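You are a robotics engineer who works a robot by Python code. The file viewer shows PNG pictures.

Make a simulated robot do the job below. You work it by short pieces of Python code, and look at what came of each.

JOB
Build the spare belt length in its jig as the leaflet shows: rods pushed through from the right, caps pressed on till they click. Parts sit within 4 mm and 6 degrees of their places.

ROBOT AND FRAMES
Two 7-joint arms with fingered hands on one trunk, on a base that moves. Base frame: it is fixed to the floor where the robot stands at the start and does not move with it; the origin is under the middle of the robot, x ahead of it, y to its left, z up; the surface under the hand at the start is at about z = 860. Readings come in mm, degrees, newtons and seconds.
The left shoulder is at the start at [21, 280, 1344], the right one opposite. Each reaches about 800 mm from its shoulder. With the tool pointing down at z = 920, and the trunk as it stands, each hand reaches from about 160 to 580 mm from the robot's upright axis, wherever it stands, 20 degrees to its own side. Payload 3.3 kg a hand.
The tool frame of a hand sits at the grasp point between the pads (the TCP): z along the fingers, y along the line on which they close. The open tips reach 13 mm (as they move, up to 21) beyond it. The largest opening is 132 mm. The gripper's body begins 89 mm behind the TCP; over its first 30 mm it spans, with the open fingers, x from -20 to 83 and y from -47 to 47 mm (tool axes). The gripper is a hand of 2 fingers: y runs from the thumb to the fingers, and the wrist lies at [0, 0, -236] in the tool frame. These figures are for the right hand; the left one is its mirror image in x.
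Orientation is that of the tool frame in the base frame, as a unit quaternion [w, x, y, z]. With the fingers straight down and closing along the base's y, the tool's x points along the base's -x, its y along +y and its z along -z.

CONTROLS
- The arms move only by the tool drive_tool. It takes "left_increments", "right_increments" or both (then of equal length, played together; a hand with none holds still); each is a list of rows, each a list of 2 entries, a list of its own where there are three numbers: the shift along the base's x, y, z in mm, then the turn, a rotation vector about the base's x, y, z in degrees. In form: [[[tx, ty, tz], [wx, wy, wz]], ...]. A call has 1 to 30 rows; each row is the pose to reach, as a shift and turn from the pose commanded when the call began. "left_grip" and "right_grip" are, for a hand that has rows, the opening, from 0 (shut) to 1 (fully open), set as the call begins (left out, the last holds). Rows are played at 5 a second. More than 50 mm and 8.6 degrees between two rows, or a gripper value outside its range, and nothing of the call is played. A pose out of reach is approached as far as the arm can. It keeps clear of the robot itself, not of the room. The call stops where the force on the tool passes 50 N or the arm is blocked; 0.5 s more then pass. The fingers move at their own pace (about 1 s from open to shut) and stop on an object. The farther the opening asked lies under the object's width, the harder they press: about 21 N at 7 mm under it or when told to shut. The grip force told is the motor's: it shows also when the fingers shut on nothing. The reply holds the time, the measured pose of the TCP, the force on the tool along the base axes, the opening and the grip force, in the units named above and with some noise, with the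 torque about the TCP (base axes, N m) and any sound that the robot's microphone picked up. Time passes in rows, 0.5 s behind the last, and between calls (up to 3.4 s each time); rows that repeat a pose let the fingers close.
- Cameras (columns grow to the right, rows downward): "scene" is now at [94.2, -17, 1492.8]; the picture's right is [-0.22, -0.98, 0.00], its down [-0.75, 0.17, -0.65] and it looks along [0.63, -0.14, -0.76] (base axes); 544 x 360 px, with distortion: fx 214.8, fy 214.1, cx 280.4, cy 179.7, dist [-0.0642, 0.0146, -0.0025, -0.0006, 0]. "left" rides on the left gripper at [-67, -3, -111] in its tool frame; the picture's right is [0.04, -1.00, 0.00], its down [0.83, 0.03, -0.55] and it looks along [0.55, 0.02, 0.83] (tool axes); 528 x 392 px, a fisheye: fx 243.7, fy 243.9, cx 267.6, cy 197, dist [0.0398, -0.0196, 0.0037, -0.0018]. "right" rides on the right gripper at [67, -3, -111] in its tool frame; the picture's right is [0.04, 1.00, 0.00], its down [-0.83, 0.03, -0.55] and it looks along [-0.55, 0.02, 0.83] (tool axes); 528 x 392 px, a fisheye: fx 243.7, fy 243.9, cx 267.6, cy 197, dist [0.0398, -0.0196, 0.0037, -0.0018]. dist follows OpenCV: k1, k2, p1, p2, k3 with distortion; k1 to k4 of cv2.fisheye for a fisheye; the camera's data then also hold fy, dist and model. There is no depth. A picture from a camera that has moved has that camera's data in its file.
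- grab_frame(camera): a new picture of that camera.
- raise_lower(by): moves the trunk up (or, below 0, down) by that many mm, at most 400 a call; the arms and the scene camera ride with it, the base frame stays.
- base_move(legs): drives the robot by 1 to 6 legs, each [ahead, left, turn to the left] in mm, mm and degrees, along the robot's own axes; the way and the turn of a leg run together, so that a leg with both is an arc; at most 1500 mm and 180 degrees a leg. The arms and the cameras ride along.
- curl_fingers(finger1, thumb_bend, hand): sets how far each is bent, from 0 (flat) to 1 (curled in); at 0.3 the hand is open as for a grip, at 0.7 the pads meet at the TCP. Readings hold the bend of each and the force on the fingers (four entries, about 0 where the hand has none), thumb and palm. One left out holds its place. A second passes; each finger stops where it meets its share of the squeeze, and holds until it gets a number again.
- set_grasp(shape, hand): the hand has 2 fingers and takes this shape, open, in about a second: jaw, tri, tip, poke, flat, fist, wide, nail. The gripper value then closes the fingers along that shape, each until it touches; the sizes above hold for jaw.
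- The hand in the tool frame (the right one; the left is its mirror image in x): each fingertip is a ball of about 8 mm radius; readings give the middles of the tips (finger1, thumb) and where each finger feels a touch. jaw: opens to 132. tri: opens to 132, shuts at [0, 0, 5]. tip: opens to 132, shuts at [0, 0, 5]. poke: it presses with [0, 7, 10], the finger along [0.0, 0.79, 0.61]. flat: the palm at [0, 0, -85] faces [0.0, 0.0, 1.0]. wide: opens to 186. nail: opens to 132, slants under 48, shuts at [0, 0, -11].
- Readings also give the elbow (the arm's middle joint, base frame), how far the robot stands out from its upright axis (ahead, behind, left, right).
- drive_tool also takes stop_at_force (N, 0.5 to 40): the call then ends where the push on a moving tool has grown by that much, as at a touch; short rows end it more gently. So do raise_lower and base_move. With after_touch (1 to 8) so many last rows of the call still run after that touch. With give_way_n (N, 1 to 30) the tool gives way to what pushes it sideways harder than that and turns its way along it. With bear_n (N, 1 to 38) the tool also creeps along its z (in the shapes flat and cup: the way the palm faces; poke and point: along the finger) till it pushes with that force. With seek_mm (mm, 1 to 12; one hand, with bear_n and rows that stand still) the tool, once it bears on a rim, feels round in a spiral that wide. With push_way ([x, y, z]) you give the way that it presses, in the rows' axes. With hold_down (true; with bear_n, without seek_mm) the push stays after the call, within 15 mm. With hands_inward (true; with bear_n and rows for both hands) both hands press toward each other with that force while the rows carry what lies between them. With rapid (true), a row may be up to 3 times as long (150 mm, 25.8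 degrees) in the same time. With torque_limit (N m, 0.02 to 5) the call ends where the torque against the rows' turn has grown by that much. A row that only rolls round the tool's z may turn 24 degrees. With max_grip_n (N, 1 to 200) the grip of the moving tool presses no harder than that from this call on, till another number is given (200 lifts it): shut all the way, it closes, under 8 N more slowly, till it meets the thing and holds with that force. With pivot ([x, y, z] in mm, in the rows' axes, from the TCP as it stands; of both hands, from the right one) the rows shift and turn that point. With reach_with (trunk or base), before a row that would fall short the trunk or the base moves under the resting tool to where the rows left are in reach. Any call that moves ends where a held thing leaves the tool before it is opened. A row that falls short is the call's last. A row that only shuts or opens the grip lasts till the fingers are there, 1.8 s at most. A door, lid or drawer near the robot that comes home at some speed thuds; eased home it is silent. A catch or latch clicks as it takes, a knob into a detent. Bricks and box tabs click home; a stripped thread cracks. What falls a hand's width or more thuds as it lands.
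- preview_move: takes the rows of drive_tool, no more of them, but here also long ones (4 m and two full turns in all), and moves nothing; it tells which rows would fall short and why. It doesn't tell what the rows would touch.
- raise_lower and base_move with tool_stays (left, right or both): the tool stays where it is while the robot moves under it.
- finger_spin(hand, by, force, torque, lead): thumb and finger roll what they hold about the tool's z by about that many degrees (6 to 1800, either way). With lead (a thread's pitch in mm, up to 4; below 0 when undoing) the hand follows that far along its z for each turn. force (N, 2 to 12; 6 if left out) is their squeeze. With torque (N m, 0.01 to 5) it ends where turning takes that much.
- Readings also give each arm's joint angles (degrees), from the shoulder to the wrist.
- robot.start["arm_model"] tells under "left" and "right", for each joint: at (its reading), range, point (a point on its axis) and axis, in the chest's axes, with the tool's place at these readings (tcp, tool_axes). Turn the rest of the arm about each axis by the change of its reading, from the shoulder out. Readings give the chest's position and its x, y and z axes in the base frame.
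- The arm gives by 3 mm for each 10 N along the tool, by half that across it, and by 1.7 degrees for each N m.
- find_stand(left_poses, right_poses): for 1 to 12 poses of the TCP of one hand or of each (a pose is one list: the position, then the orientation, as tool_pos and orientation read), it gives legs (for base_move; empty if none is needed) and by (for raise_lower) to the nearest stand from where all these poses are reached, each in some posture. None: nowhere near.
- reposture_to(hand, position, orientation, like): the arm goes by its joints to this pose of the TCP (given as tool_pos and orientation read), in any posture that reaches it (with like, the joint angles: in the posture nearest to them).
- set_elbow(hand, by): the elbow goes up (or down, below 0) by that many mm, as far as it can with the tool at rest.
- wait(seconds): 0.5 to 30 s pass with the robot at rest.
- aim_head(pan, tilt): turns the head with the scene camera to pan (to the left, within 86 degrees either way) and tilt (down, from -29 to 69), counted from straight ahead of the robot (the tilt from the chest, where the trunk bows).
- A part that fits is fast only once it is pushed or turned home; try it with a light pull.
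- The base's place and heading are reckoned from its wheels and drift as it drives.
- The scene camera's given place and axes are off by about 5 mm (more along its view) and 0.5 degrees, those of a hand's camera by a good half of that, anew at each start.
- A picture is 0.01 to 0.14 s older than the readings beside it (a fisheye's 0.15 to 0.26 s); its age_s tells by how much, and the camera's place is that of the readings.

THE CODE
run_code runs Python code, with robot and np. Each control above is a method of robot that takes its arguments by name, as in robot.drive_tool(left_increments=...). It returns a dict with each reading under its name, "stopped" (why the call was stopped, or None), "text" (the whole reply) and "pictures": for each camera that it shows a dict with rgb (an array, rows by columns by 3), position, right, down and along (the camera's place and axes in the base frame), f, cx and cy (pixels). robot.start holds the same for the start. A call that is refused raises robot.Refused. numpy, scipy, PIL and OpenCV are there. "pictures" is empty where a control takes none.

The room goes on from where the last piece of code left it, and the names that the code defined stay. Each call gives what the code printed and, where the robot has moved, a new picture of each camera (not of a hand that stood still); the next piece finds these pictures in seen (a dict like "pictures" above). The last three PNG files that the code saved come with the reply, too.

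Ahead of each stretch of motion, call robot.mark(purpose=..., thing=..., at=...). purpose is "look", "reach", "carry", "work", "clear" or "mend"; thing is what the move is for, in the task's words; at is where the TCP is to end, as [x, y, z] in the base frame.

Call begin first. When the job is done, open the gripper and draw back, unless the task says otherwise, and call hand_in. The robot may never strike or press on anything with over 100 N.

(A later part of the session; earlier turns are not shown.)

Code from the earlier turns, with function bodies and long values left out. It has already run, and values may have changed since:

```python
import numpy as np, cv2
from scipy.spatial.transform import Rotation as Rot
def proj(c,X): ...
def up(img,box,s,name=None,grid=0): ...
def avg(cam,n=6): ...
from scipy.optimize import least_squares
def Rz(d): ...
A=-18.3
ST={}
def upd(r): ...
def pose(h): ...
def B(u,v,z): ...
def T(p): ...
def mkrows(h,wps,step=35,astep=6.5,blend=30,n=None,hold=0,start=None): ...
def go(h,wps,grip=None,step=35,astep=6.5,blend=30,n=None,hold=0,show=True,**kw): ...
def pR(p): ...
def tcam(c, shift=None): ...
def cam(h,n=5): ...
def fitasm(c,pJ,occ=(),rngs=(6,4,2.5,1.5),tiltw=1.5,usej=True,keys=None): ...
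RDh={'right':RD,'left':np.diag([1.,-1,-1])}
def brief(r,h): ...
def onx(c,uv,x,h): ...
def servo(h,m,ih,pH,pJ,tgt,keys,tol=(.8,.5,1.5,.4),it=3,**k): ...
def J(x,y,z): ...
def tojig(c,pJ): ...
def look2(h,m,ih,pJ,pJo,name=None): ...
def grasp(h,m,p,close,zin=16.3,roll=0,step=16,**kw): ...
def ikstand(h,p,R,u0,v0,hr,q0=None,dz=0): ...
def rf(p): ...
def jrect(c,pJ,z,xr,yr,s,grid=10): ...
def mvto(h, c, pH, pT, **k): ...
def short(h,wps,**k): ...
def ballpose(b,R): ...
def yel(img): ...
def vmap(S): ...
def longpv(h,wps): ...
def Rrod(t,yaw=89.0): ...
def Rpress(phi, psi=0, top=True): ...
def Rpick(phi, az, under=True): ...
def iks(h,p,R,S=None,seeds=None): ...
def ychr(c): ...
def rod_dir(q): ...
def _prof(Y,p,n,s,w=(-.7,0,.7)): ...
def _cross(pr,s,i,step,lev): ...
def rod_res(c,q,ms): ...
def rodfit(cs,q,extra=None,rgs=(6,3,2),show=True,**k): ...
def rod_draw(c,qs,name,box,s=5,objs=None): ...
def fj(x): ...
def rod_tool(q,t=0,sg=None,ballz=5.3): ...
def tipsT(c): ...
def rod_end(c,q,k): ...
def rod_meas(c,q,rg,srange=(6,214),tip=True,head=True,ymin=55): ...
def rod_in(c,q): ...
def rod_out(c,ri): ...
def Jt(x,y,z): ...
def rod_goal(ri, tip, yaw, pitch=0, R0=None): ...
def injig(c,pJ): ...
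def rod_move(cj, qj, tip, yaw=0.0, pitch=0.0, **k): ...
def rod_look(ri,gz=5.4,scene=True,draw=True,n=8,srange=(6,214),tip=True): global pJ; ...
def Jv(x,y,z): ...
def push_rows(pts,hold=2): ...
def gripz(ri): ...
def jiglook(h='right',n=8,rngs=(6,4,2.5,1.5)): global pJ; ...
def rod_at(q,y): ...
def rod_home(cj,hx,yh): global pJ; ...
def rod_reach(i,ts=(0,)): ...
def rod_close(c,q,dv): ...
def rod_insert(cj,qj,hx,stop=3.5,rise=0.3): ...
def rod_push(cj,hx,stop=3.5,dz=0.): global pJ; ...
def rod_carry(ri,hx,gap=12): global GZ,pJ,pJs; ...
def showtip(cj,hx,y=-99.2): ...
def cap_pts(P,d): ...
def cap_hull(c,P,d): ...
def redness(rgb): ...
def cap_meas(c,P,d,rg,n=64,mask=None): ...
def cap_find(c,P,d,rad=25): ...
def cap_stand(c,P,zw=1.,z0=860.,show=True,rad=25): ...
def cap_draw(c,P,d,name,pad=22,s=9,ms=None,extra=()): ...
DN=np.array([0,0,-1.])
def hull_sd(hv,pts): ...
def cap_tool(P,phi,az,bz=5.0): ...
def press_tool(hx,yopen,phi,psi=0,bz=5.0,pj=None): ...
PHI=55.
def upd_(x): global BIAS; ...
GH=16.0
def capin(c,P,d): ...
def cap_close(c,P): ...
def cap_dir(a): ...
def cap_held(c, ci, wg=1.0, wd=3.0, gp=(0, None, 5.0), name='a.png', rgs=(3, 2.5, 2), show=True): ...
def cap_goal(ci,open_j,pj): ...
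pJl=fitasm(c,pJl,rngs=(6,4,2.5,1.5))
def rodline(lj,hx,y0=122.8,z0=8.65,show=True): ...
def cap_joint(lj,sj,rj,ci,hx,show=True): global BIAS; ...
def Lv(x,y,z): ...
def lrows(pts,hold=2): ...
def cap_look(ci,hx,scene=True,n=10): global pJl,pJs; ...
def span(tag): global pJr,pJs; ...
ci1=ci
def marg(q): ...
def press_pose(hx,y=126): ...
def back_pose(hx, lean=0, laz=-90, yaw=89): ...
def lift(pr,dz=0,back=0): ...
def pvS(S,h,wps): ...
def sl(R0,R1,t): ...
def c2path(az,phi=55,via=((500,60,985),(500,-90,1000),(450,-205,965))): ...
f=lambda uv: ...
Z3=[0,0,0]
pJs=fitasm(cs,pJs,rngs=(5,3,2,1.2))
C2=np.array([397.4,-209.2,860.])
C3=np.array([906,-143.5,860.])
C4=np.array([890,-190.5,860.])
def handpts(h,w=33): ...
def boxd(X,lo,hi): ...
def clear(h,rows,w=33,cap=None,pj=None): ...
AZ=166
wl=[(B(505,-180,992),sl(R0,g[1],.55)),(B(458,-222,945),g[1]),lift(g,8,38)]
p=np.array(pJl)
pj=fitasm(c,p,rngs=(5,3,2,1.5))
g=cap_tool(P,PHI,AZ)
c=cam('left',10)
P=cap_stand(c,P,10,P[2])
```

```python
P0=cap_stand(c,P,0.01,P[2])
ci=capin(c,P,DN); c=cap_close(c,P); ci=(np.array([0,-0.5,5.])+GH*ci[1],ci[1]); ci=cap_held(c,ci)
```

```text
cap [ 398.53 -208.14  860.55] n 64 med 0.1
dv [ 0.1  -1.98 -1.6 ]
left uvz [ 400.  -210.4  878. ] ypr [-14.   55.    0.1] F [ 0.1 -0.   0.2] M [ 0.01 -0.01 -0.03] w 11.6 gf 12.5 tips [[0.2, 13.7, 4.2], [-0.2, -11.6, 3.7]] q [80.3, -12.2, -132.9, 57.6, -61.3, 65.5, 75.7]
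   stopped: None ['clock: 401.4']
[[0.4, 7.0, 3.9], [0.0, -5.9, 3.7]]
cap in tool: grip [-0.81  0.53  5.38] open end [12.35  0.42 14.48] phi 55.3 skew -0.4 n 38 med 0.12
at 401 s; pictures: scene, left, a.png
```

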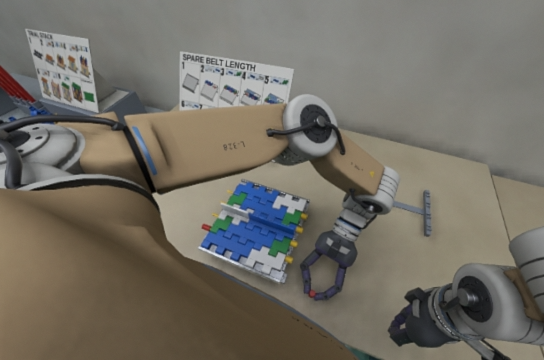

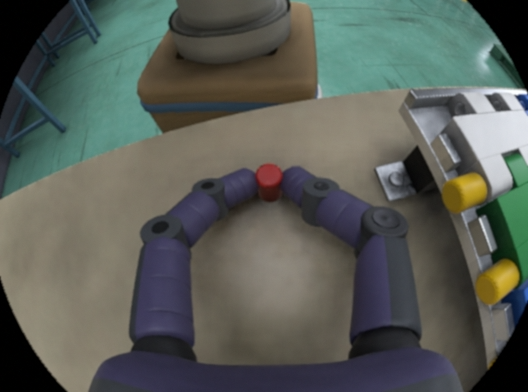

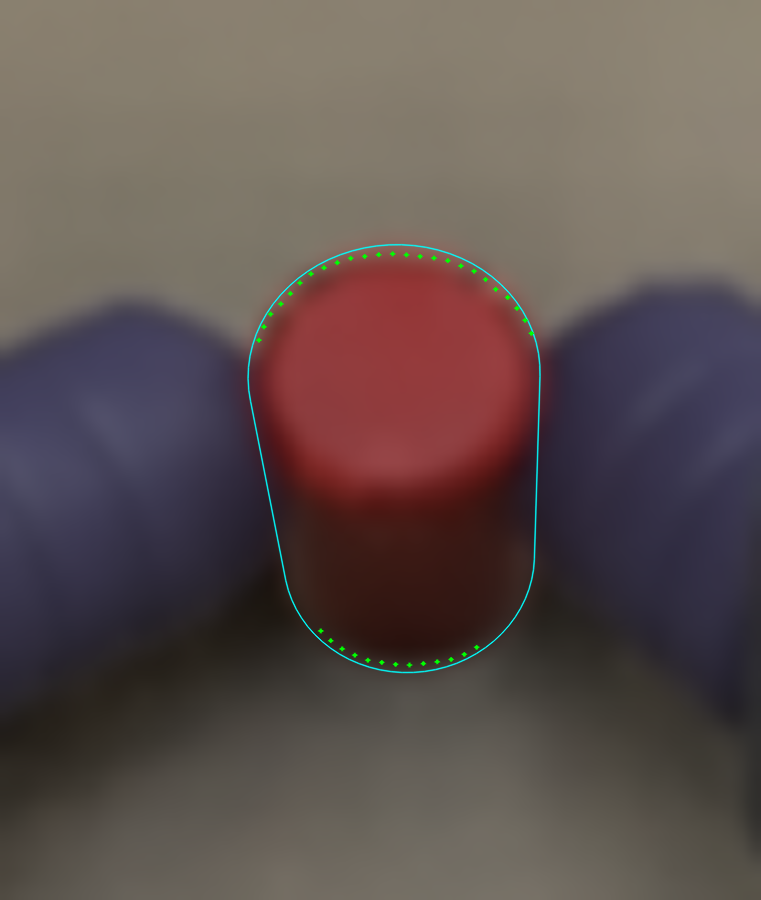

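```python
pJl=np.array([504.3,-29.8,909.6,-1.45,0,0]); pJ=np.array([504.0,-30,910,-1.45,0,0])
def back_pose(hx,lean=0,laz=-90,yaw=88.6,y=-122.5,z=8.3,pj=None):
    pj=pJ if pj is None else pj
    R0=Rz(A+yaw)@RDh['right']; ax=Rz(A+laz)@np.array([0,1.,0]); R=Rot.from_rotvec(ax*np.radians(lean)).as_matrix()@R0
    tip=B(*(np.array(pj[:3])+pR([0,0,0,pj[3],0,0])@np.array([hx,y,z])))
    return tip-5*R[:,2],R
hx=-20
goal=cap_goal(ci,[hx,139,8.7],pJl); p0,R0=pose('left')
wl=[(p0+[0,0,22],R0),(B(440,-218,950),sl(R0,goal[1],.08)),(B(500,-160,1005),sl(R0,goal[1],.35)),(B(525,10,1003),sl(R0,goal[1],.75)),(B(500,125,975),sl(R0,goal[1],.97)),(goal[0]+Lv(0,8,8),goal[1]),goal]
a=mkrows('left',wl,step=40,astep=7.8,blend=25); print(len(a),clear('left',a,10,ci))
bp=back_pose(hx,33,-118,y=-132); pr,Rr=pose('right')
b=mkrows('right',[(bp[0]+Jv(-8,-35,12),bp[1]),bp],step=28,astep=5,blend=25); print(len(b),clear('right',b,0))
N=len(a)+2; a2=a+[a[-1]]*2; b2=[[Z3,Z3]]*(N-2-len(b))+b+[b[-1]]*2
print(N,robot.preview_move(left_increments=a2[:30],right_increments=b2[:30])['text'][:400])
```

```text
18 [(13, 12), (28, 46), (36, 67), (34, 83), (30, 97), (33, 111), (30, 119), (24, 121), (25, 122), (26, 122), (28, 123), (30, 124), (27, 121), (19, 115), (12, 108), (29, 95), (12, 60), (6, 50)]
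11 [(201, 84), (182, 80), (160, 77), (139, 74), (119, 71), (98, 68), (78, 65), (58, 62), (35, 57), (13, 51), (2, 47)]
20 every row is in reach
left fingertips at the last pose, as now bent (base frame): [[492.0, -29.0, 920.0], [516.0, -37.0, 920.0]]
right fingertips at the last pose, as now bent (base frame): [[401.0, -301.0, 917.0], [410.0, -305.0, 920.0]]
at 401 s; pictures: scene
```

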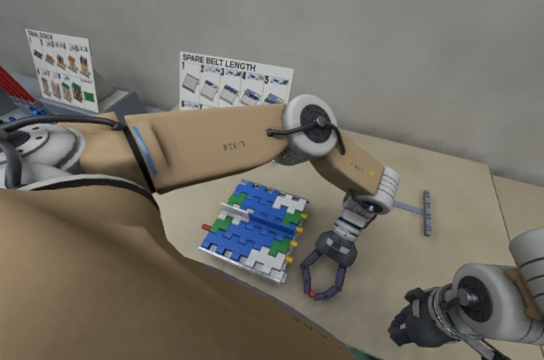

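```python
wl=[(p0+[0,0,22],R0),(B(440,-218,950),sl(R0,goal[1],.08)),(B(500,-160,1005),sl(R0,goal[1],.35)),(B(520,10,1008),sl(R0,goal[1],.75)),(B(495,138,992),sl(R0,goal[1],.97)),(goal[0]+Lv(0,8,10),goal[1]),goal]
a=mkrows('left',wl,step=36,astep=7.8,blend=25); print(len(a),clear('left',a,10,ci))
N=len(a)+3; a2=a+[a[-1]]*3; b2=[[Z3,Z3]]*(N-3-len(b))+b+[b[-1]]*3
t=robot.preview_move(left_increments=a2,right_increments=b2)['text']; print(N,t[:100])
if 'every row is in reach' in t and N<=30:
    robot.mark(purpose='carry',thing='second cap to the second rod',at=[float(x) for x in goal[0]])
    r=upd(robot.drive_tool(left_increments=a2,right_increments=b2)); brief(r,'both')
    lj,ci,Pc,dc=cap_look(ci,hx); rx=rodline(lj,hx)
```

```text
19 [(13, 11), (25, 42), (35, 64), (36, 81), (30, 95), (33, 109), (31, 119), (25, 122), (26, 123), (28, 125), (30, 126), (33, 128), (32, 128), (28, 125), (26, 122), (39, 118), (38, 97), (12, 59), (6, 50)]
22 every row is in reach
left fingertips at the last pose, as now bent (base frame): [[492.0, -29.0, 92
left uvz [489.7 129.6 923.8] ypr [-91.9 -34.3  -0.4] F [ 0.  -0.1 -0.2] M [ 0.01  0.   -0.02] w 10.8 gf 12.1 tips [[0.3, 11.7, 3.7], [-0.5, -11.1, 3.5]] q [96.7, 116.3, -115.7, 123.3, -60.6, 18.2, -65.7]
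right uvz [ 479.8 -161.9  919.6] ypr [ 92.8 -28.9 -16. ] F [ 0.1  0.2 -0.3] M [-0.01 -0.   -0.02] w 0.3 gf 12.6 tips [[-0.2, 4.8, 5.6], [0.0, -5.4, 4.0]] q [86.3, -7.4, -108.4, 103.7, -42.5, -22.3, -6.5]
   stopped: None ['clock: 406.7']
cap in tool: grip [-0.02  0.02  4.97] open end [13.16  0.13 14.05] phi 55.4 skew 0.4 n 40 med 0.19
asm [503.68 -29.8  910.54  -1.48  -0.29   0.04] n 559 med 0.23
mouth in jig (hand camera) [-18.44 140.22   9.07] +bias [-18.44 142.82   9.97] dir [-0.018 -1.    -0.003]
asm [497.96 -33.   908.94  -1.08  -0.26  -0.29] n 956 med 0.21
scene shift [0.23 1.63 0.58] n 48 -> [-18.21 141.85   9.65]
rod x -20.3 n 5
at 407 s; pictures: scene, right, left, b.png, a.png
```

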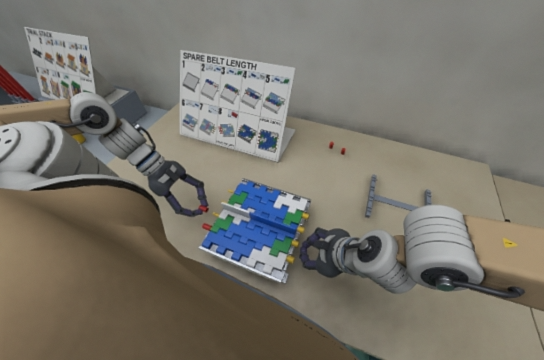

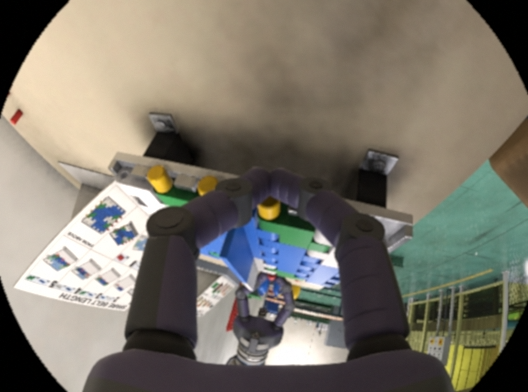

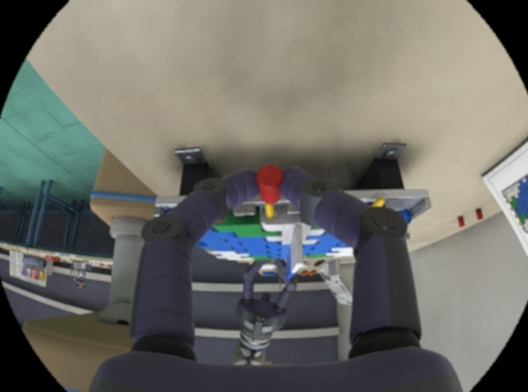

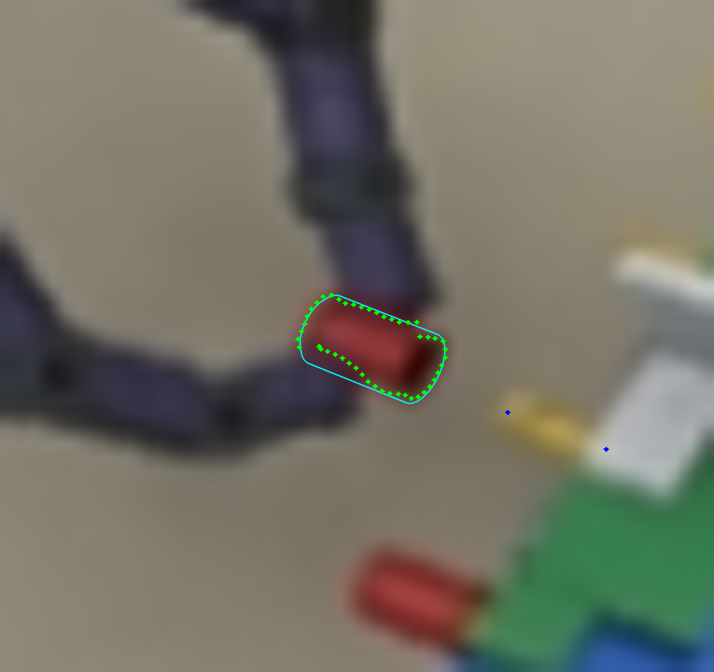

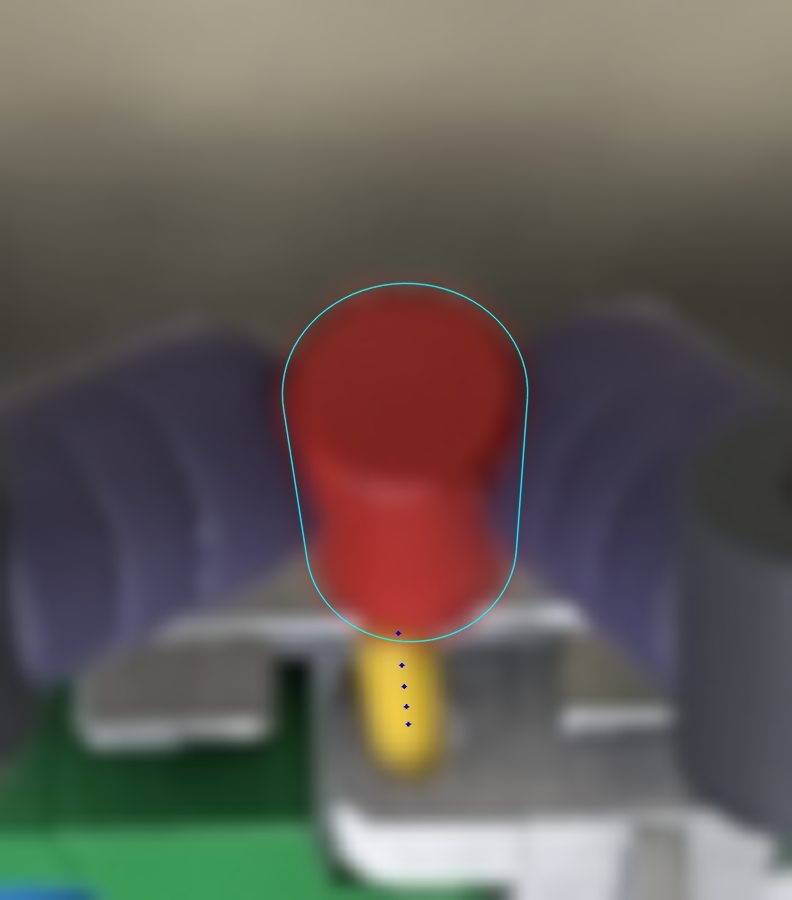

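```python
cr_=cam('right',10); p=np.array(pJ); p[4:]=0; pJr=fitasm(cr_,p,rngs=(4,2.5,1.5)); rj=injig(cr_,pJr); tipc=rj['tp']+5*rj['tR'][:,2]; print('right tips in jig',tipc.round(2), 'by odometry',((T(pose('right')[0]+5*pose('right')[1][:,2])-pJ[:3])@pR([0,0,0,pJ[3],0,0])).round(2))
d=np.array([-20.3,126.5,8.8])-np.array([Pc[0],Pc[1]+.3,Pc[2]+.1]); print(d)
```

```text
asm [503.91 -31.27 909.18  -1.85  -0.42  -0.06] n 589 med 0.25
right tips in jig [ -18.63 -128.95    6.21] by odometry [ -19.64 -130.09    5.39]
[ -1.86316325 -15.64689854  -0.94942946]
at 407 s; pictures: none, as the robot has not moved
```

```python
def rrows(pts,hold=2):
    rows=[[[float(a) for a in Lv(*p)],[0,0,0]] for p in pts]; return rows+[rows[-1]]*hold
L=[d*np.array([.6,.3,.6]),d*np.array([1,.6,1]),d*np.array([1,.9,1]),d,d]
Rr_=[(-.7,2,1.5),(-1,4,2.5),(-1,5.5,2.5),(-1,7,2.5),(-1,8,2.5)]
robot.mark(purpose='carry',thing='second cap onto the rod, its head backed',at=[float(x) for x in pose('left')[0]+Lv(*d)])
r=upd(robot.drive_tool(left_increments=lrows(L,hold=2),right_increments=rrows(Rr_,hold=2),stop_at_force=2.5)); brief(r,'both'); print(r.get('right_touch'))
lj,ci,Pc,dc=cap_look(ci,hx); rx=rodline(lj,hx)
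cr_=cam('right',10); pJr=fitasm(cr_,pJr,rngs=(4,2.5,1.5)); rj=injig(cr_,pJr); print('right tips in jig',(rj['tp']+5*rj['tR'][:,2]).round(2))
```

```text
left uvz [488.  112.9 922.8] ypr [-91.9 -34.4  -0.3] F [ 0.2 -0.1 -0. ] M [ 0.01 -0.02 -0.03] w 10.8 gf 11.5 tips [[0.3, 11.7, 3.7], [-0.5, -11.1, 3.5]] q [97.0, 115.4, -117.3, 126.3, -58.4, 15.8, -62.4]
right uvz [ 478.3 -155.9  923.1] ypr [ 92.8 -28.9 -16. ] F [ 0.5 -0.6 -0.2] M [0.   0.   0.02] w 0.3 gf 12.0 tips [[-0.2, 4.8, 5.6], [0.0, -5.4, 4.0]] q [86.5, -8.7, -107.8, 103.1, -43.5, -22.3, -5.4]
   stopped: None ['clock: 408.2']
None
cap in tool: grip [-0.07 -0.11  5.03] open end [13.17 -0.05 14.02] phi 55.8 skew 0.2 n 32 med 0.21
asm [503.53 -29.74 910.75  -1.69  -0.36   0.1 ] n 529 med 0.23
mouth in jig (hand camera) [-19.75 123.39   7.84] +bias [-19.75 125.99   8.74] dir [-0.01  -1.     0.006]
asm [498.11 -32.93 908.65  -1.09  -0.33  -0.26] n 956 med 0.22
scene shift [0.13 2.54 0.94] n 48 -> [-19.62 125.93   8.78]
rod not seen
asm [502.86 -31.97 910.23  -1.86  -0.49  -0.05] n 580 med 0.25
right tips in jig [ -19.24 -122.24    8.72]
at 408 s; pictures: scene, right, left, b.png, a.png
```

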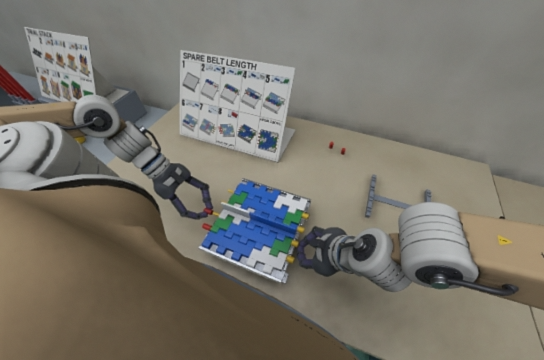

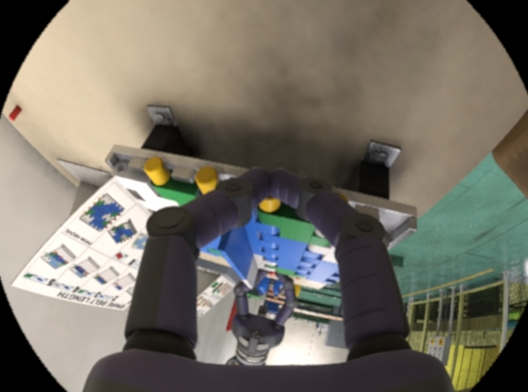

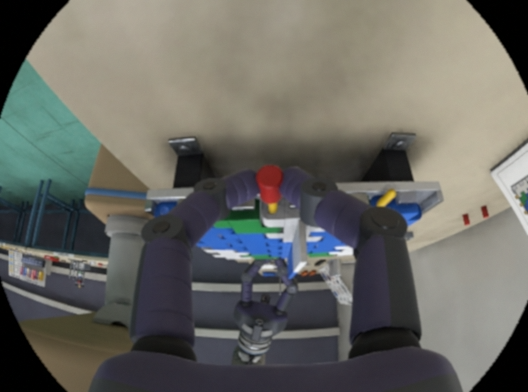

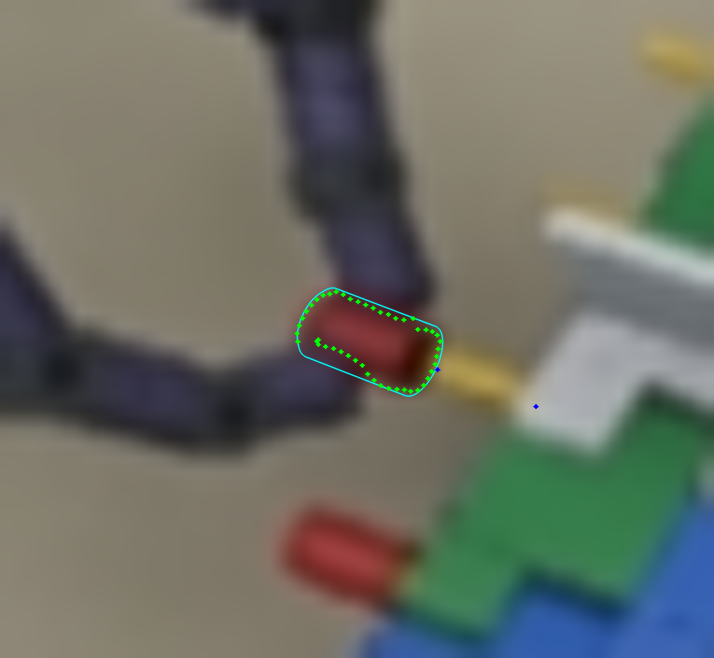

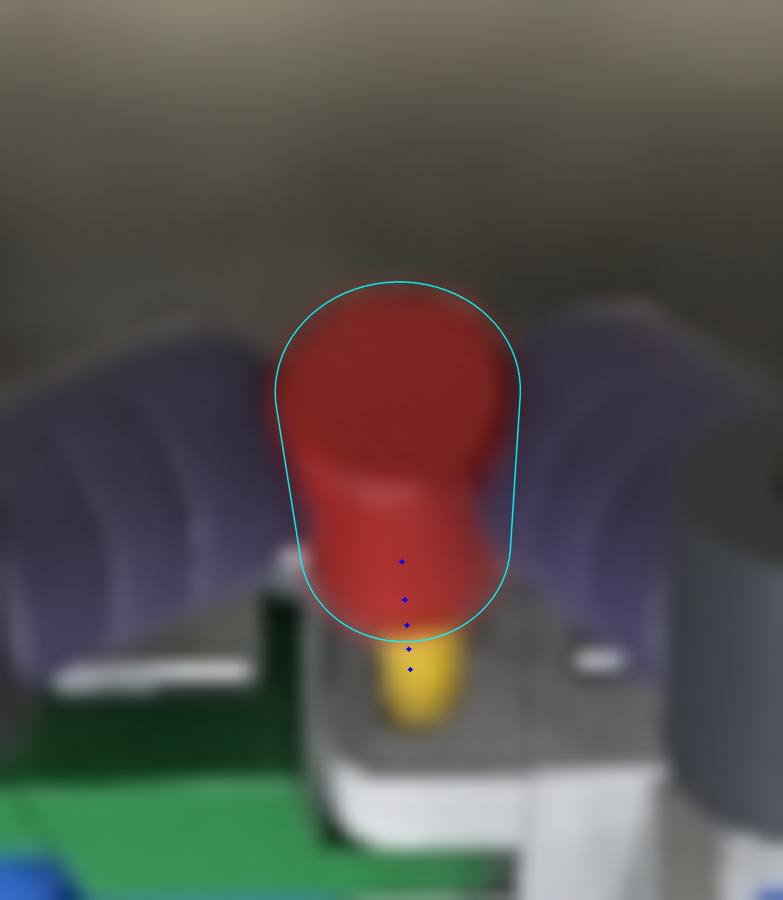

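```python
def align_x(ci,hx,n=16,name='a.png'):
    global pJl
    c=cam('left',n); ci=cap_held(c,ci,name=None,show=False); p=np.array(pJl); p[4:]=0; pJl=fitasm(c,p,rngs=(3,2,1.5)); lj=injig(c,pJl)
    Pc=lj['tp']+lj['tR']@ci[0]; dc=lj['tR']@ci[1]; I=np.asarray(c['rgb'],float)
    from scipy.ndimage import map_coordinates as mc
    def prof(X0,f,w):
        xs=np.linspace(-w,w,81); uv=np.array([proj(lj,X0+[x,0,0]) for x in xs]); v=f(np.stack([mc(I[...,k],uv[:,::-1].T,order=1) for k in range(3)],-1))
        v=np.clip(v-.5*v.max(),0,None); v=np.minimum(v,.25*v.max()); return X0[0]+(xs*v).sum()/max(v.sum(),1e-6)
    yel=lambda q:np.minimum(q[:,0],q[:,1]*1.25)-q[:,2]; red=lambda q:q[:,0]-np.maximum(q[:,1],q[:,2])
    rs=[prof(np.array([hx,y,8.6]),yel,6.5) for y in (100.5,102,104,106)]
    cs_=[prof(Pc-k*dc,red,11) for k in (-2,0,2,20,23)]
    print('rod x',np.round(rs,2),'cap x (mouth..end)',np.round(cs_,2),'model',Pc.round(2),dc.round(3))
    cap_draw(lj,Pc,dc,name,pad=30,s=10,extra=[[hx,y,8.6] for y in (100.5,105,110,115,122)])
    return np.mean(rs)-np.mean(cs_[:3])
print(align_x(ci,hx)); print(align_x(ci,hx,name='b.png'))
```

```text
asm [503.53 -29.67 910.77  -1.64  -0.37   0.09] n 530 med 0.23
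rod x [-19.09 -19.06 -19.04 -18.95] cap x (mouth..end) [-20.31 -20.42 -20.45 -19.97 -19.81] model [-19.62 123.32   7.86] [-0.011 -1.     0.008]
1.3587000276520342
asm [503.53 -29.69 910.77  -1.64  -0.37   0.08] n 551 med 0.23
rod x [-19.09 -19.06 -19.05 -18.96] cap x (mouth..end) [-20.31 -20.43 -20.45 -19.97 -19.82] model [-19.62 123.32   7.87] [-0.01  -1.     0.008]
1.3552325806643388
at 408 s; pictures: a.png, b.png
```

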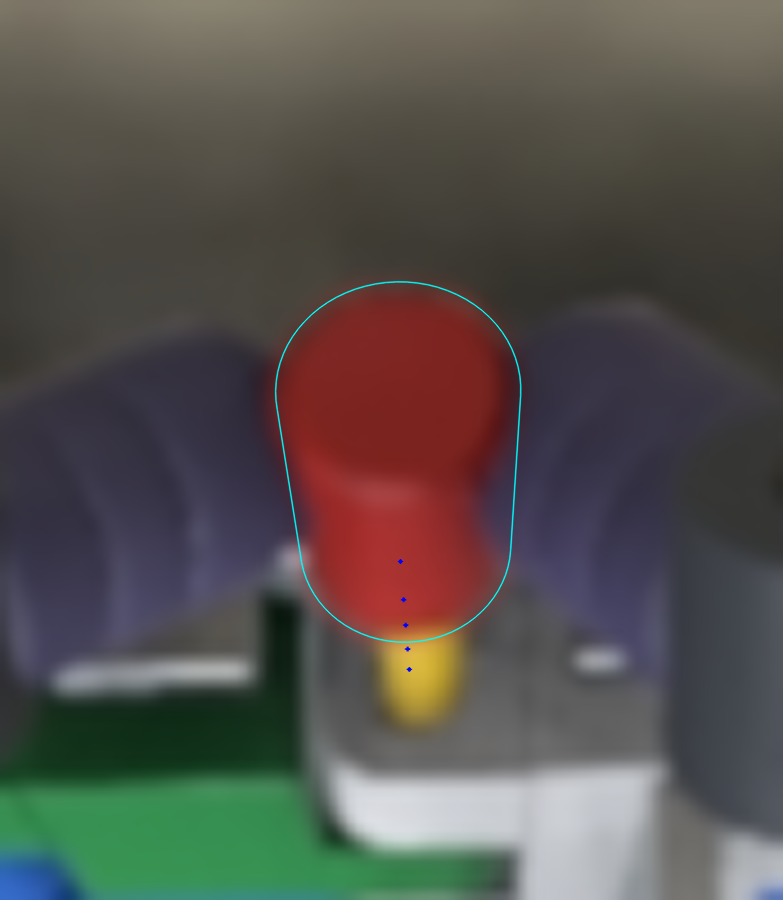

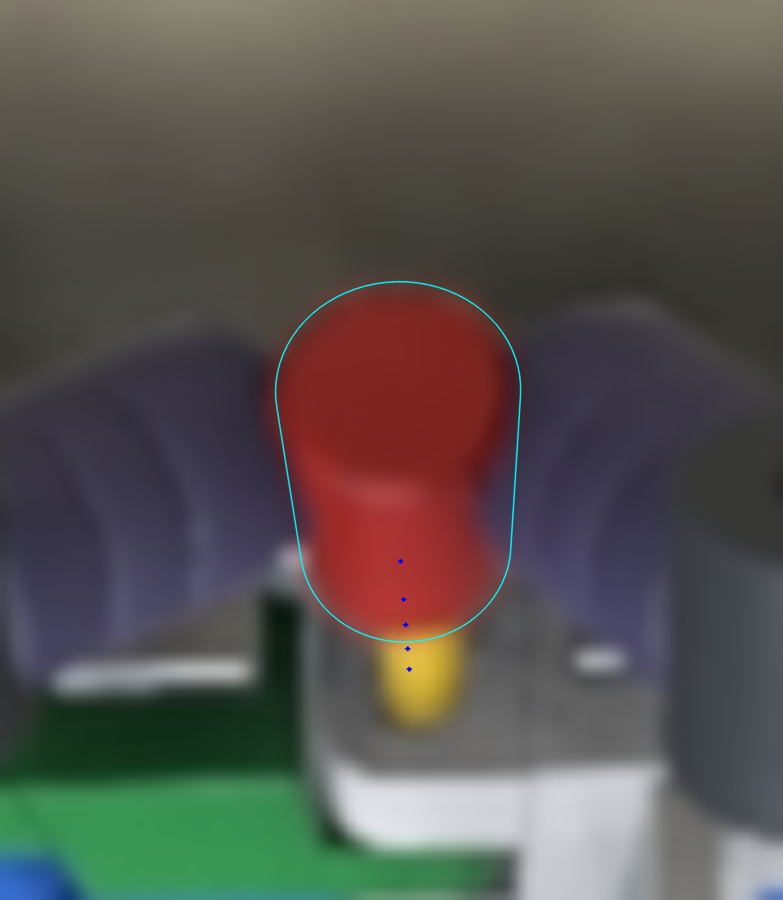

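```python
robot.mark(purpose='work',thing='press the second cap on till it clicks',at=[float(x) for x in pose('left')[0]+Lv(1,-24,0)])
r=upd(robot.drive_tool(left_increments=lrows([(1.1,-1,0)]+[(1.1,-y,0) for y in (2,4,6,9,13,17,20,23,26,28)]),stop_at_force=5)); brief(r,'both')
rj,lj=span('after push')
```

```text
left uvz [488.2  91.  923.1] ypr [-91.7 -34.3  -0.3] F [0.  2.4 1.5] M [-0.05  0.02 -0.01] w 10.8 gf 12.0 tips [[0.3, 11.7, 3.7], [-0.5, -11.1, 3.5]] q [97.3, 113.0, -119.1, 129.9, -55.4, 12.5, -57.5]
right uvz [ 478.9 -156.6  923.7] ypr [ 92.8 -28.9 -16. ] F [-0.9 -0.7 -0.5] M [-0.02 -0.05 -0.01] w 0.3 gf 11.2 tips [[-0.2, 4.8, 5.6], [0.3, -6.0, 4.4]] q [86.5, -8.5, -107.8, 103.2, -43.4, -22.3, -5.6]
   stopped: stopped in row 11 (left hand): the force on the tool changed by as much as was asked; the commanded pose now lies on the row's line, as far along as the tool got ['clock: 411.0', 'heard: snap', "stopped in row 11 (left hand): the force on the tool changed by as much as was asked; the commanded pose now lies on the row's line, as far along as the tool got"]
asm [503.76 -31.67 911.18  -1.81  -0.35  -0.01] n 572 med 0.23
asm [503.82 -30.51 910.69  -1.86  -0.32   0.05] n 564 med 0.25
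after push right tcp [ -20.82 -125.7    12.63] mouth [-19.86 102.31   8.66] grip in tool [-0.31  0.18  5.18]
at 411 s; pictures: scene, left
```

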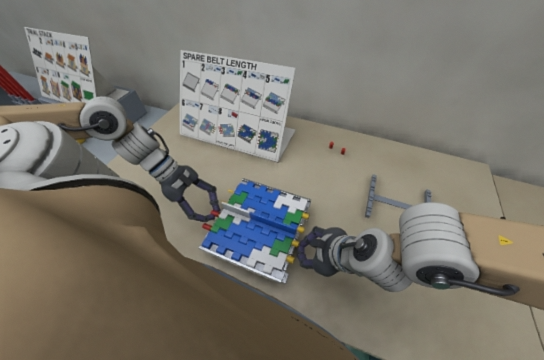

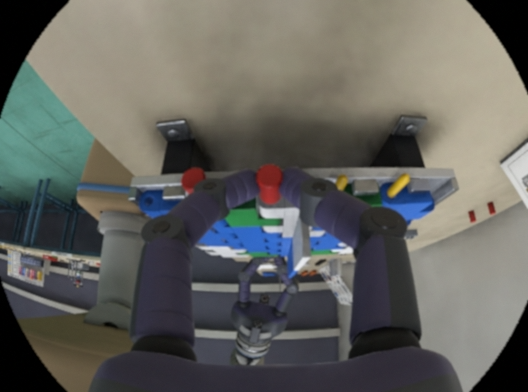

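```python
def pullcheck(tag,back=1.8):
    F0=max(float(T(ST.get('left_mean force',ST['left_ft_force']))[1]),0)
    robot.mark(purpose='work',thing='light pull on the '+tag,at=[float(x) for x in pose('left')[0]])
    rows=lrows([(0,y,0) for y in (2,3.5,5,6.5,8,9.5)],hold=0)+lrows([(0,-back,0)],hold=1)
    r=upd(robot.drive_tool(left_increments=rows,stop_at_force=float(F0+3),after_touch=2)); print('F0',round(F0,1)); brief(r,'both')
    return r
r=pullcheck('second cap'); rj,lj=span('after pull')
cs=avg('scene',16); up(cs['rgb'],(180,175,330,285),8,'c.png')
```

```text
F0 0
left uvz [489.   86.7 921.7] ypr [-91.6 -34.   -0.3] F [ 1.  13.3 -0.3] M [ 0.09 -0.    0.07] w 10.9 gf 11.6 tips [[0.3, 11.7, 3.7], [-0.5, -11.1, 3.5]] q [97.1, 112.4, -119.1, 131.1, -54.7, 11.2, -55.7]
right uvz [ 479.2 -160.3  921.7] ypr [ 92.8 -28.5 -16. ] F [ -0.4 -10.2   0.2] M [-0.09  0.03  0.  ] w 0.3 gf 11.6 tips [[-0.2, 4.8, 5.6], [0.3, -6.0, 4.4]] q [86.7, -8.2, -107.9, 103.5, -43.6, -22.3, -5.5]
   stopped: None ['clock: 412.8', 'a touch in row 4; it went on from row 7']
asm [503.8  -32.64 909.67  -1.69  -0.33  -0.09] n 577 med 0.23
asm [504.48 -29.81 909.41  -1.59  -0.38   0.  ] n 552 med 0.25
after pull right tcp [ -20.81 -128.31   11.94] mouth [-18.97  97.69   8.85] grip in tool [-0.72  0.18  5.4 ]
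at 413 s; pictures: scene, left, c.png
```

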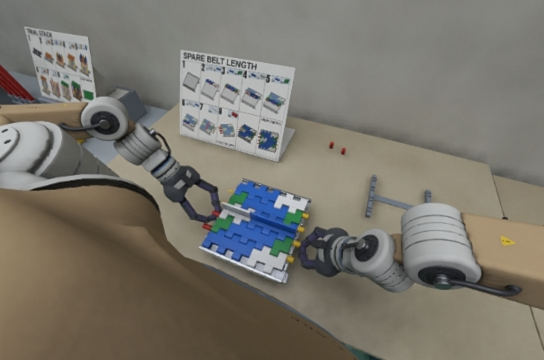

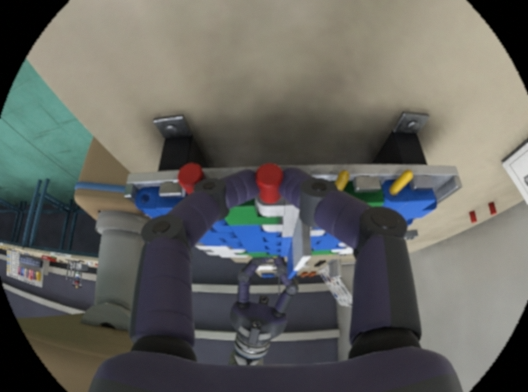

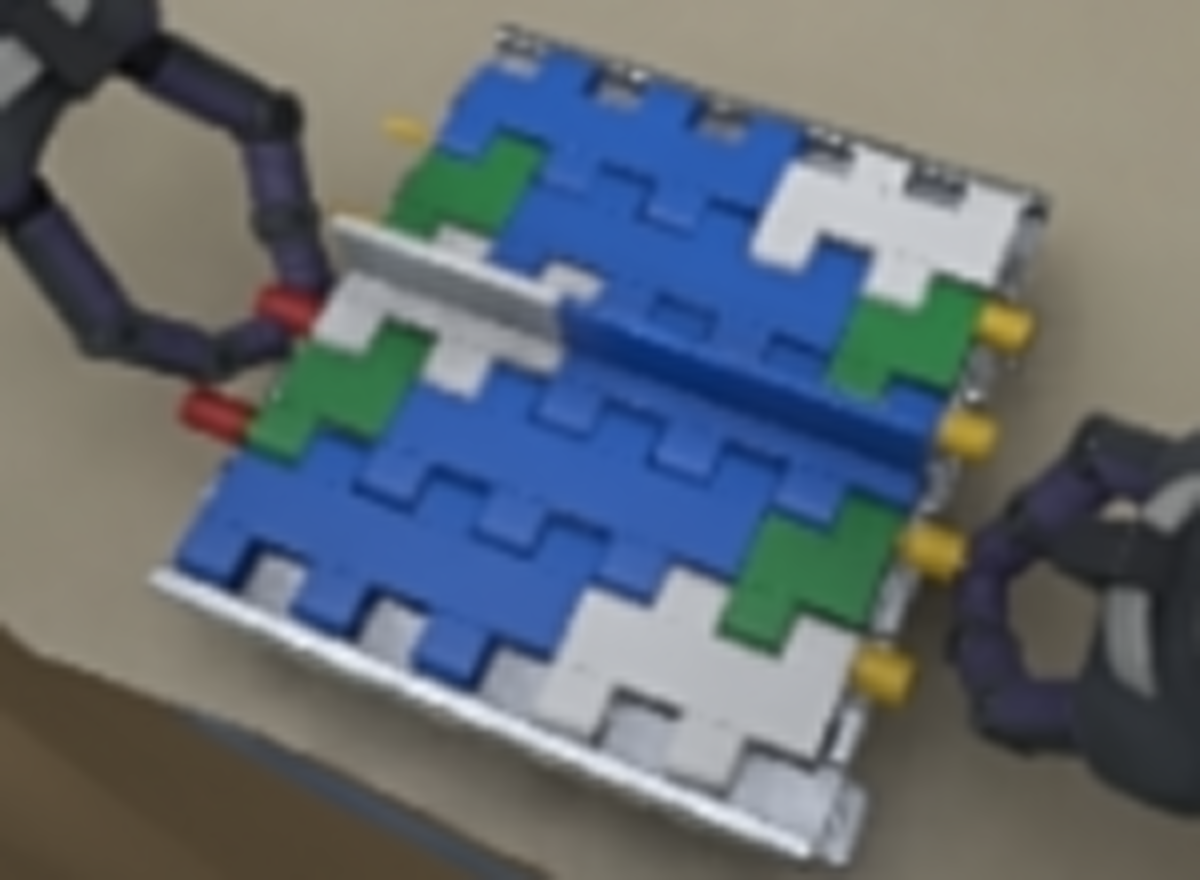

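```python
def blob_y(cs,sj,hx,y0,kind):
    # y of a head's or cap's middle from its colour blob in the scene picture
    I=np.asarray(cs['rgb'],float); uv=proj(sj,np.array([hx,y0,8.6])); H,W=I.shape[:2]; yy,xx=np.mgrid[:H,:W]
    v=(np.minimum(I[...,0],I[...,1]*1.25)-I[...,2]-35) if kind=='y' else (I[...,0]-np.maximum(I[...,1],I[...,2])-22)
    v=np.clip(v,0,None)*(np.hypot(xx-uv[0],yy-uv[1])<7.5); v=np.minimum(v,.45*v.max())
    if v.sum()<1: return None
    ce=np.array([(xx*v).sum(),(yy*v).sum()])/v.sum()
    s=least_squares(lambda x:proj(sj,np.array([x[0],x[1],8.6]))-ce,[hx,y0]); return s.x.round(1)
def ends():
    global pJs
    cs=tcam(avg('scene',20)); pJs=fitasm(cs,pJs,rngs=(2.5,1.5,1.2)); sj=injig(cs,pJs)
    print('heads',[blob_y(cs,sj,x,-109,'y') for x in (-60,-20,20,60)]); print('caps ',[blob_y(cs,sj,x,114,'r') for x in (-60,-20,20,60)])
ends()
robot.mark(purpose='work',thing='second cap: release the push',at=[float(x) for x in pose('left')[0]+Lv(0,8,0)])
r=upd(robot.drive_tool(left_increments=lrows([(0,4,0),(0,7,0),(0,8,0)]),right_increments=rrows([(0,-3,0),(2,-8,1),(5,-12,2)]))); brief(r,'both')
rj,lj=span('released'); ends()
```

```text
asm [498.02 -33.16 909.01  -1.02  -0.26  -0.2 ] n 955 med 0.22
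heads [array([ -60.3, -107.8]), array([ -19.9, -109.3]), array([  19.5, -108.1]), array([  60.3, -106.9])]
caps  [array([-59.7, 117.9]), array([-17.6, 115.8]), None, None]
left uvz [488.2  90.9 921.9] ypr [-91.7 -34.3  -0.3] F [-0.5 -0.3 -0.1] M [ 0.01 -0.02 -0.05] w 10.9 gf 12.0 tips [[0.3, 11.7, 3.7], [-0.5, -11.1, 3.5]] q [96.5, 113.1, -118.6, 130.2, -55.0, 12.5, -57.4]
right uvz [ 484.4 -168.8  925.8] ypr [ 92.9 -28.9 -16.2] F [ 0.2  0.1 -0.1] M [ 0.03  0.01 -0.04] w 0.3 gf 11.9 tips [[-0.2, 4.8, 5.6], [0.3, -6.0, 4.4]] q [87.1, -6.3, -107.7, 104.0, -43.0, -21.3, -6.8]
   stopped: None ['clock: 414.5']
asm [504.18 -32.41 910.34  -1.66  -0.39  -0.13] n 574 med 0.23
asm [503.99 -29.13 909.26  -1.61  -0.33   0.13] n 569 med 0.24
released right tcp [ -15.72 -136.97   15.26] mouth [-19.2  100.89   8.85] grip in tool [-0.25  0.12  5.14]
asm [497.93 -33.14 909.24  -1.07  -0.24  -0.18] n 955 med 0.22
heads [array([ -59.9, -108. ]), array([ -19.9, -107.7]), array([  19.7, -108.4]), array([  60.3, -106.9])]
caps  [array([-59.5, 117.7]), array([-18.3, 117.5]), None, None]
at 415 s; pictures: scene, right, left
```

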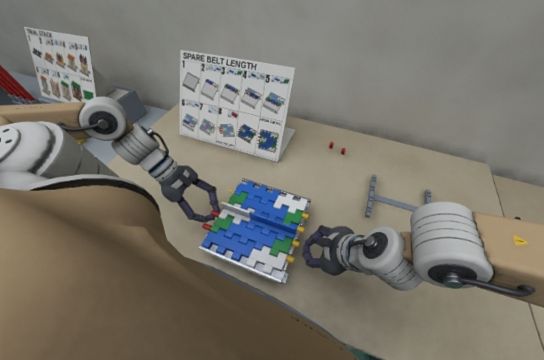

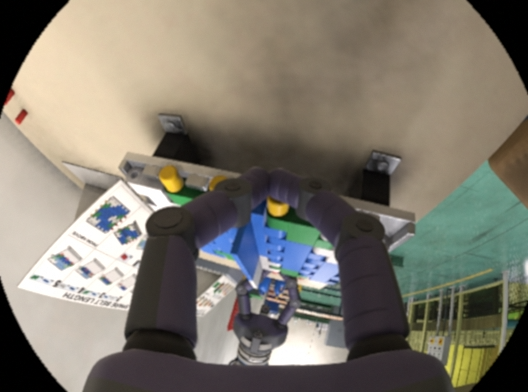

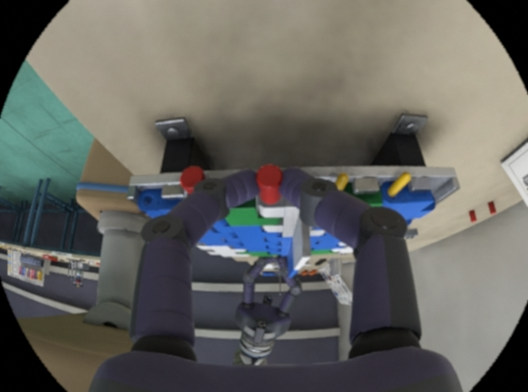

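```python
def release(tag):
    pl,Rl=pose('left')
    robot.mark(purpose='clear',thing=tag,at=[float(x) for x in pl+Lv(0,20,26)])
    lr=[[[float(a) for a in v],Z3] for v in [Lv(0,0,0),Lv(0,1.5,1.5),Lv(0,9,11),Lv(0,20,26)]]
    r=upd(robot.drive_tool(left_increments=lr,left_grip=0.15)); brief(r,'left'); return r
r=release('second cap')
def farpath(Cp,az):
    g=cap_tool(Cp,PHI,az); p0,R0=pose('left'); u0=T(p0)[0]
    return [(B(u0+70,115,995),sl(R0,g[1],.15)),(B(720,-30,990),sl(R0,g[1],.7)),(lift(g,22,75)[0],g[1]),lift(g,8,38)],g
AZ=-20; wl,g=farpath(C3,AZ)
a=mkrows('left',wl,step=40,astep=7.6,blend=30); print(len(a),clear('left',a))
bp=back_pose(20,33,-118,y=-131,z=9.5)
b=mkrows('right',[bp],step=10); print(len(b),clear('right',b,0))
N=len(a)+2; a2=a+[a[-1]]*2; b2=b+[b[-1]]*(N-len(b))
print(robot.preview_move(left_increments=a2,right_increments=b2)['text'][:300])
p0,R0=pose('left')
for t,wv in a[::2]:
    R=Rot.from_rotvec(np.radians(wv)).as_matrix()@R0; print(T(p0+t).round(0),T(p0+t-236*R[:,2]).round(0),T(p0+t+R@[-67,0,-111]).round(0))
```

```text
left uvz [487.  110.4 947.2] ypr [-91.7 -34.3  -0.3] F [-0.1 -0.3  0.2] M [0.   0.   0.02] w 20.3 gf 0.2 tips [[0.0, 18.1, 6.3], [0.6, -17.8, 3.9]] q [94.9, 116.7, -109.2, 130.0, -61.9, 18.3, -58.4]
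   stopped: None ['clock: 416.4']
20 [(20, 83), (37, 99), (44, 110), (49, 114), (47, 113), (44, 111), (42, 110), (42, 109), (48, 108), (55, 108), (67, 108), (83, 108), (100, 105), (115, 100), (119, 93), (120, 86), (113, 80), (108, 69), (94, 49), (88, 36)]
5 [(6, 50), (5, 49), (3, 49), (2, 48), (1, 48)]
every row is in reach
left fingertips at the last pose, as now bent (base frame): [[804.0, -388.0, 906.0], [780.0, -415.0, 907.0]]
right fingertips at the last pose, as now bent (base frame): [[439.0, -313.0, 917.0], [448.0, -318.0, 921.0]]
[503. 111. 958.] [ 505.  238. 1157.] [ 510.  227. 1016.]
[551. 112. 988.] [ 537.  216. 1200.] [ 565.  218. 1061.]
[589.  87. 994.] [ 556.  171. 1212.] [ 607.  182. 1080.]
[622.  57. 993.] [ 565.  124. 1212.] [ 639.  139. 1092.]
[655.  27. 992.] [ 573.   82. 1206.] [ 668.   96. 1102.]
[689.  -2. 991.] [ 580.   45. 1195.] [ 692.   52. 1109.]
[726. -34. 987.] [ 592.   12. 1176.] [ 717.    8. 1109.]
[769. -66. 972.] [ 613.  -17. 1142.] [ 746.  -36. 1096.]
[ 815. -100.  955.] [ 642.  -42. 1104.] [ 776.  -78. 1076.]
[ 862. -128.  922.] [ 681.  -61. 1057.] [ 813. -110. 1040.]
at 416 s; pictures: scene, left
```

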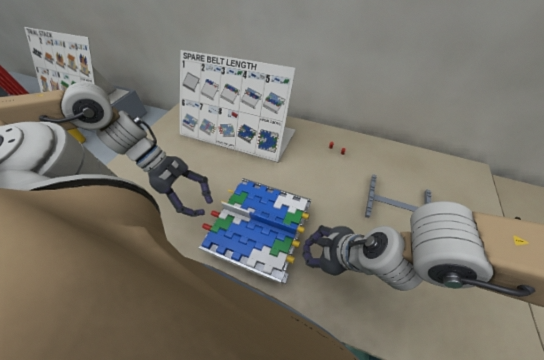

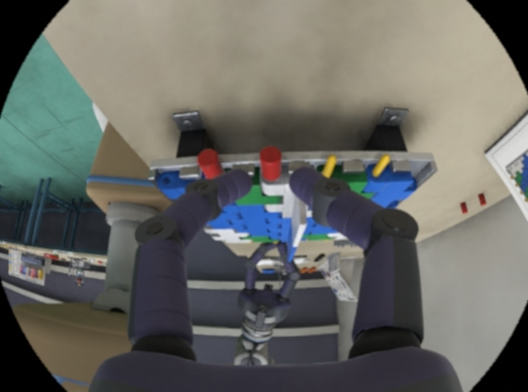

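```python
robot.mark(purpose='reach',thing='third cap',at=[float(x) for x in g[0]])
r=upd(robot.drive_tool(left_increments=a2,right_increments=b2,left_grip=0.25)); brief(r,'both')
c=cam('left',10); P=cap_stand(c,C3,10,860,rad=20); P0=cap_stand(c,P,0.01,860); P4=cap_stand(c,C4,10,860,rad=20)
```

```text
left uvz [ 875.  -131.1  909.1] ypr [159.4  55.   -0.7] F [ 0.6 -0.7 -0.2] M [ 0.01 -0.03 -0.02] w 31.6 gf 0.1 tips [[0.5, 24.2, 5.4], [-0.5, -24.9, 5.1]] q [76.5, 38.3, -112.7, 82.9, -7.8, -40.3, -157.6]
right uvz [ 518.1 -163.9  922.4] ypr [ 92.9 -28.9 -16.2] F [ 0.1  0.2 -0.2] M [-0.05  0.02 -0.01] w 0.3 gf 12.1 tips [[-0.2, 4.8, 5.6], [0.3, -6.0, 4.4]] q [86.4, -8.3, -107.8, 94.7, -41.4, -16.0, -12.0]
   stopped: None ['clock: 421.0']
cap [ 901.77 -145.57  860.  ] n 64 med 0.08
cap [ 901.96 -145.64  859.63] n 64 med 0.06
cap [ 885.39 -192.26  860.  ] n 47 med 0.14
at 421 s; pictures: scene, right, left
```

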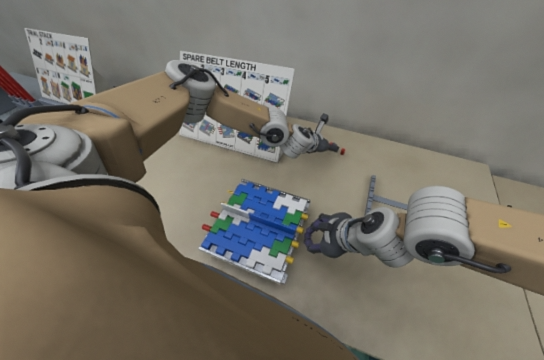

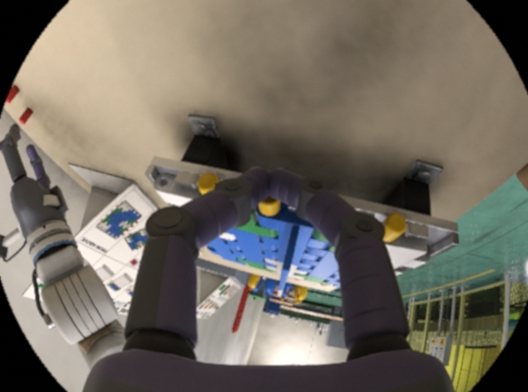

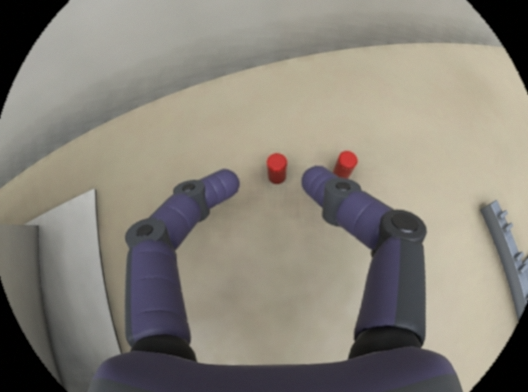

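```python
C4=P4.copy(); AZ=-27; g=cap_tool(P,PHI,AZ)
wl=[(g[0]+[0,0,-0.5],g[1])]; print(short('left',wl,step=16))
r=go('left',wl,grip=0.2,step=16,hold=3,stop_at_force=6)
c=cam('left',10); P=cap_stand(c,P,10,P[2],rad=15); P0=cap_stand(c,P,0.01,P[2],rad=15); print('grip point in tool',capin(c,P+[0,0,GH],DN)[0].round(2))
```

```text
every row is in reach
left uvz [ 897.4 -143.9  877.7] ypr [153.3  54.6   0.7] F [-0.  -0.2  0.2] M [-0.   -0.02  0.  ] w 25.9 gf 0.1 tips [[-0.5, 21.1, 4.9], [0.5, -22.7, 5.5]] q [73.2, 33.6, -115.6, 67.7, -0.7, -24.6, -162.4]
   stopped: None ['clock: 423.4']
cap [ 901.48 -146.56  859.99] n 64 med 0.18
cap [ 901.93 -146.79  858.93] n 64 med 0.1
grip point in tool [-1.42 -0.45  4.96]
at 423 s; pictures: scene, left
```

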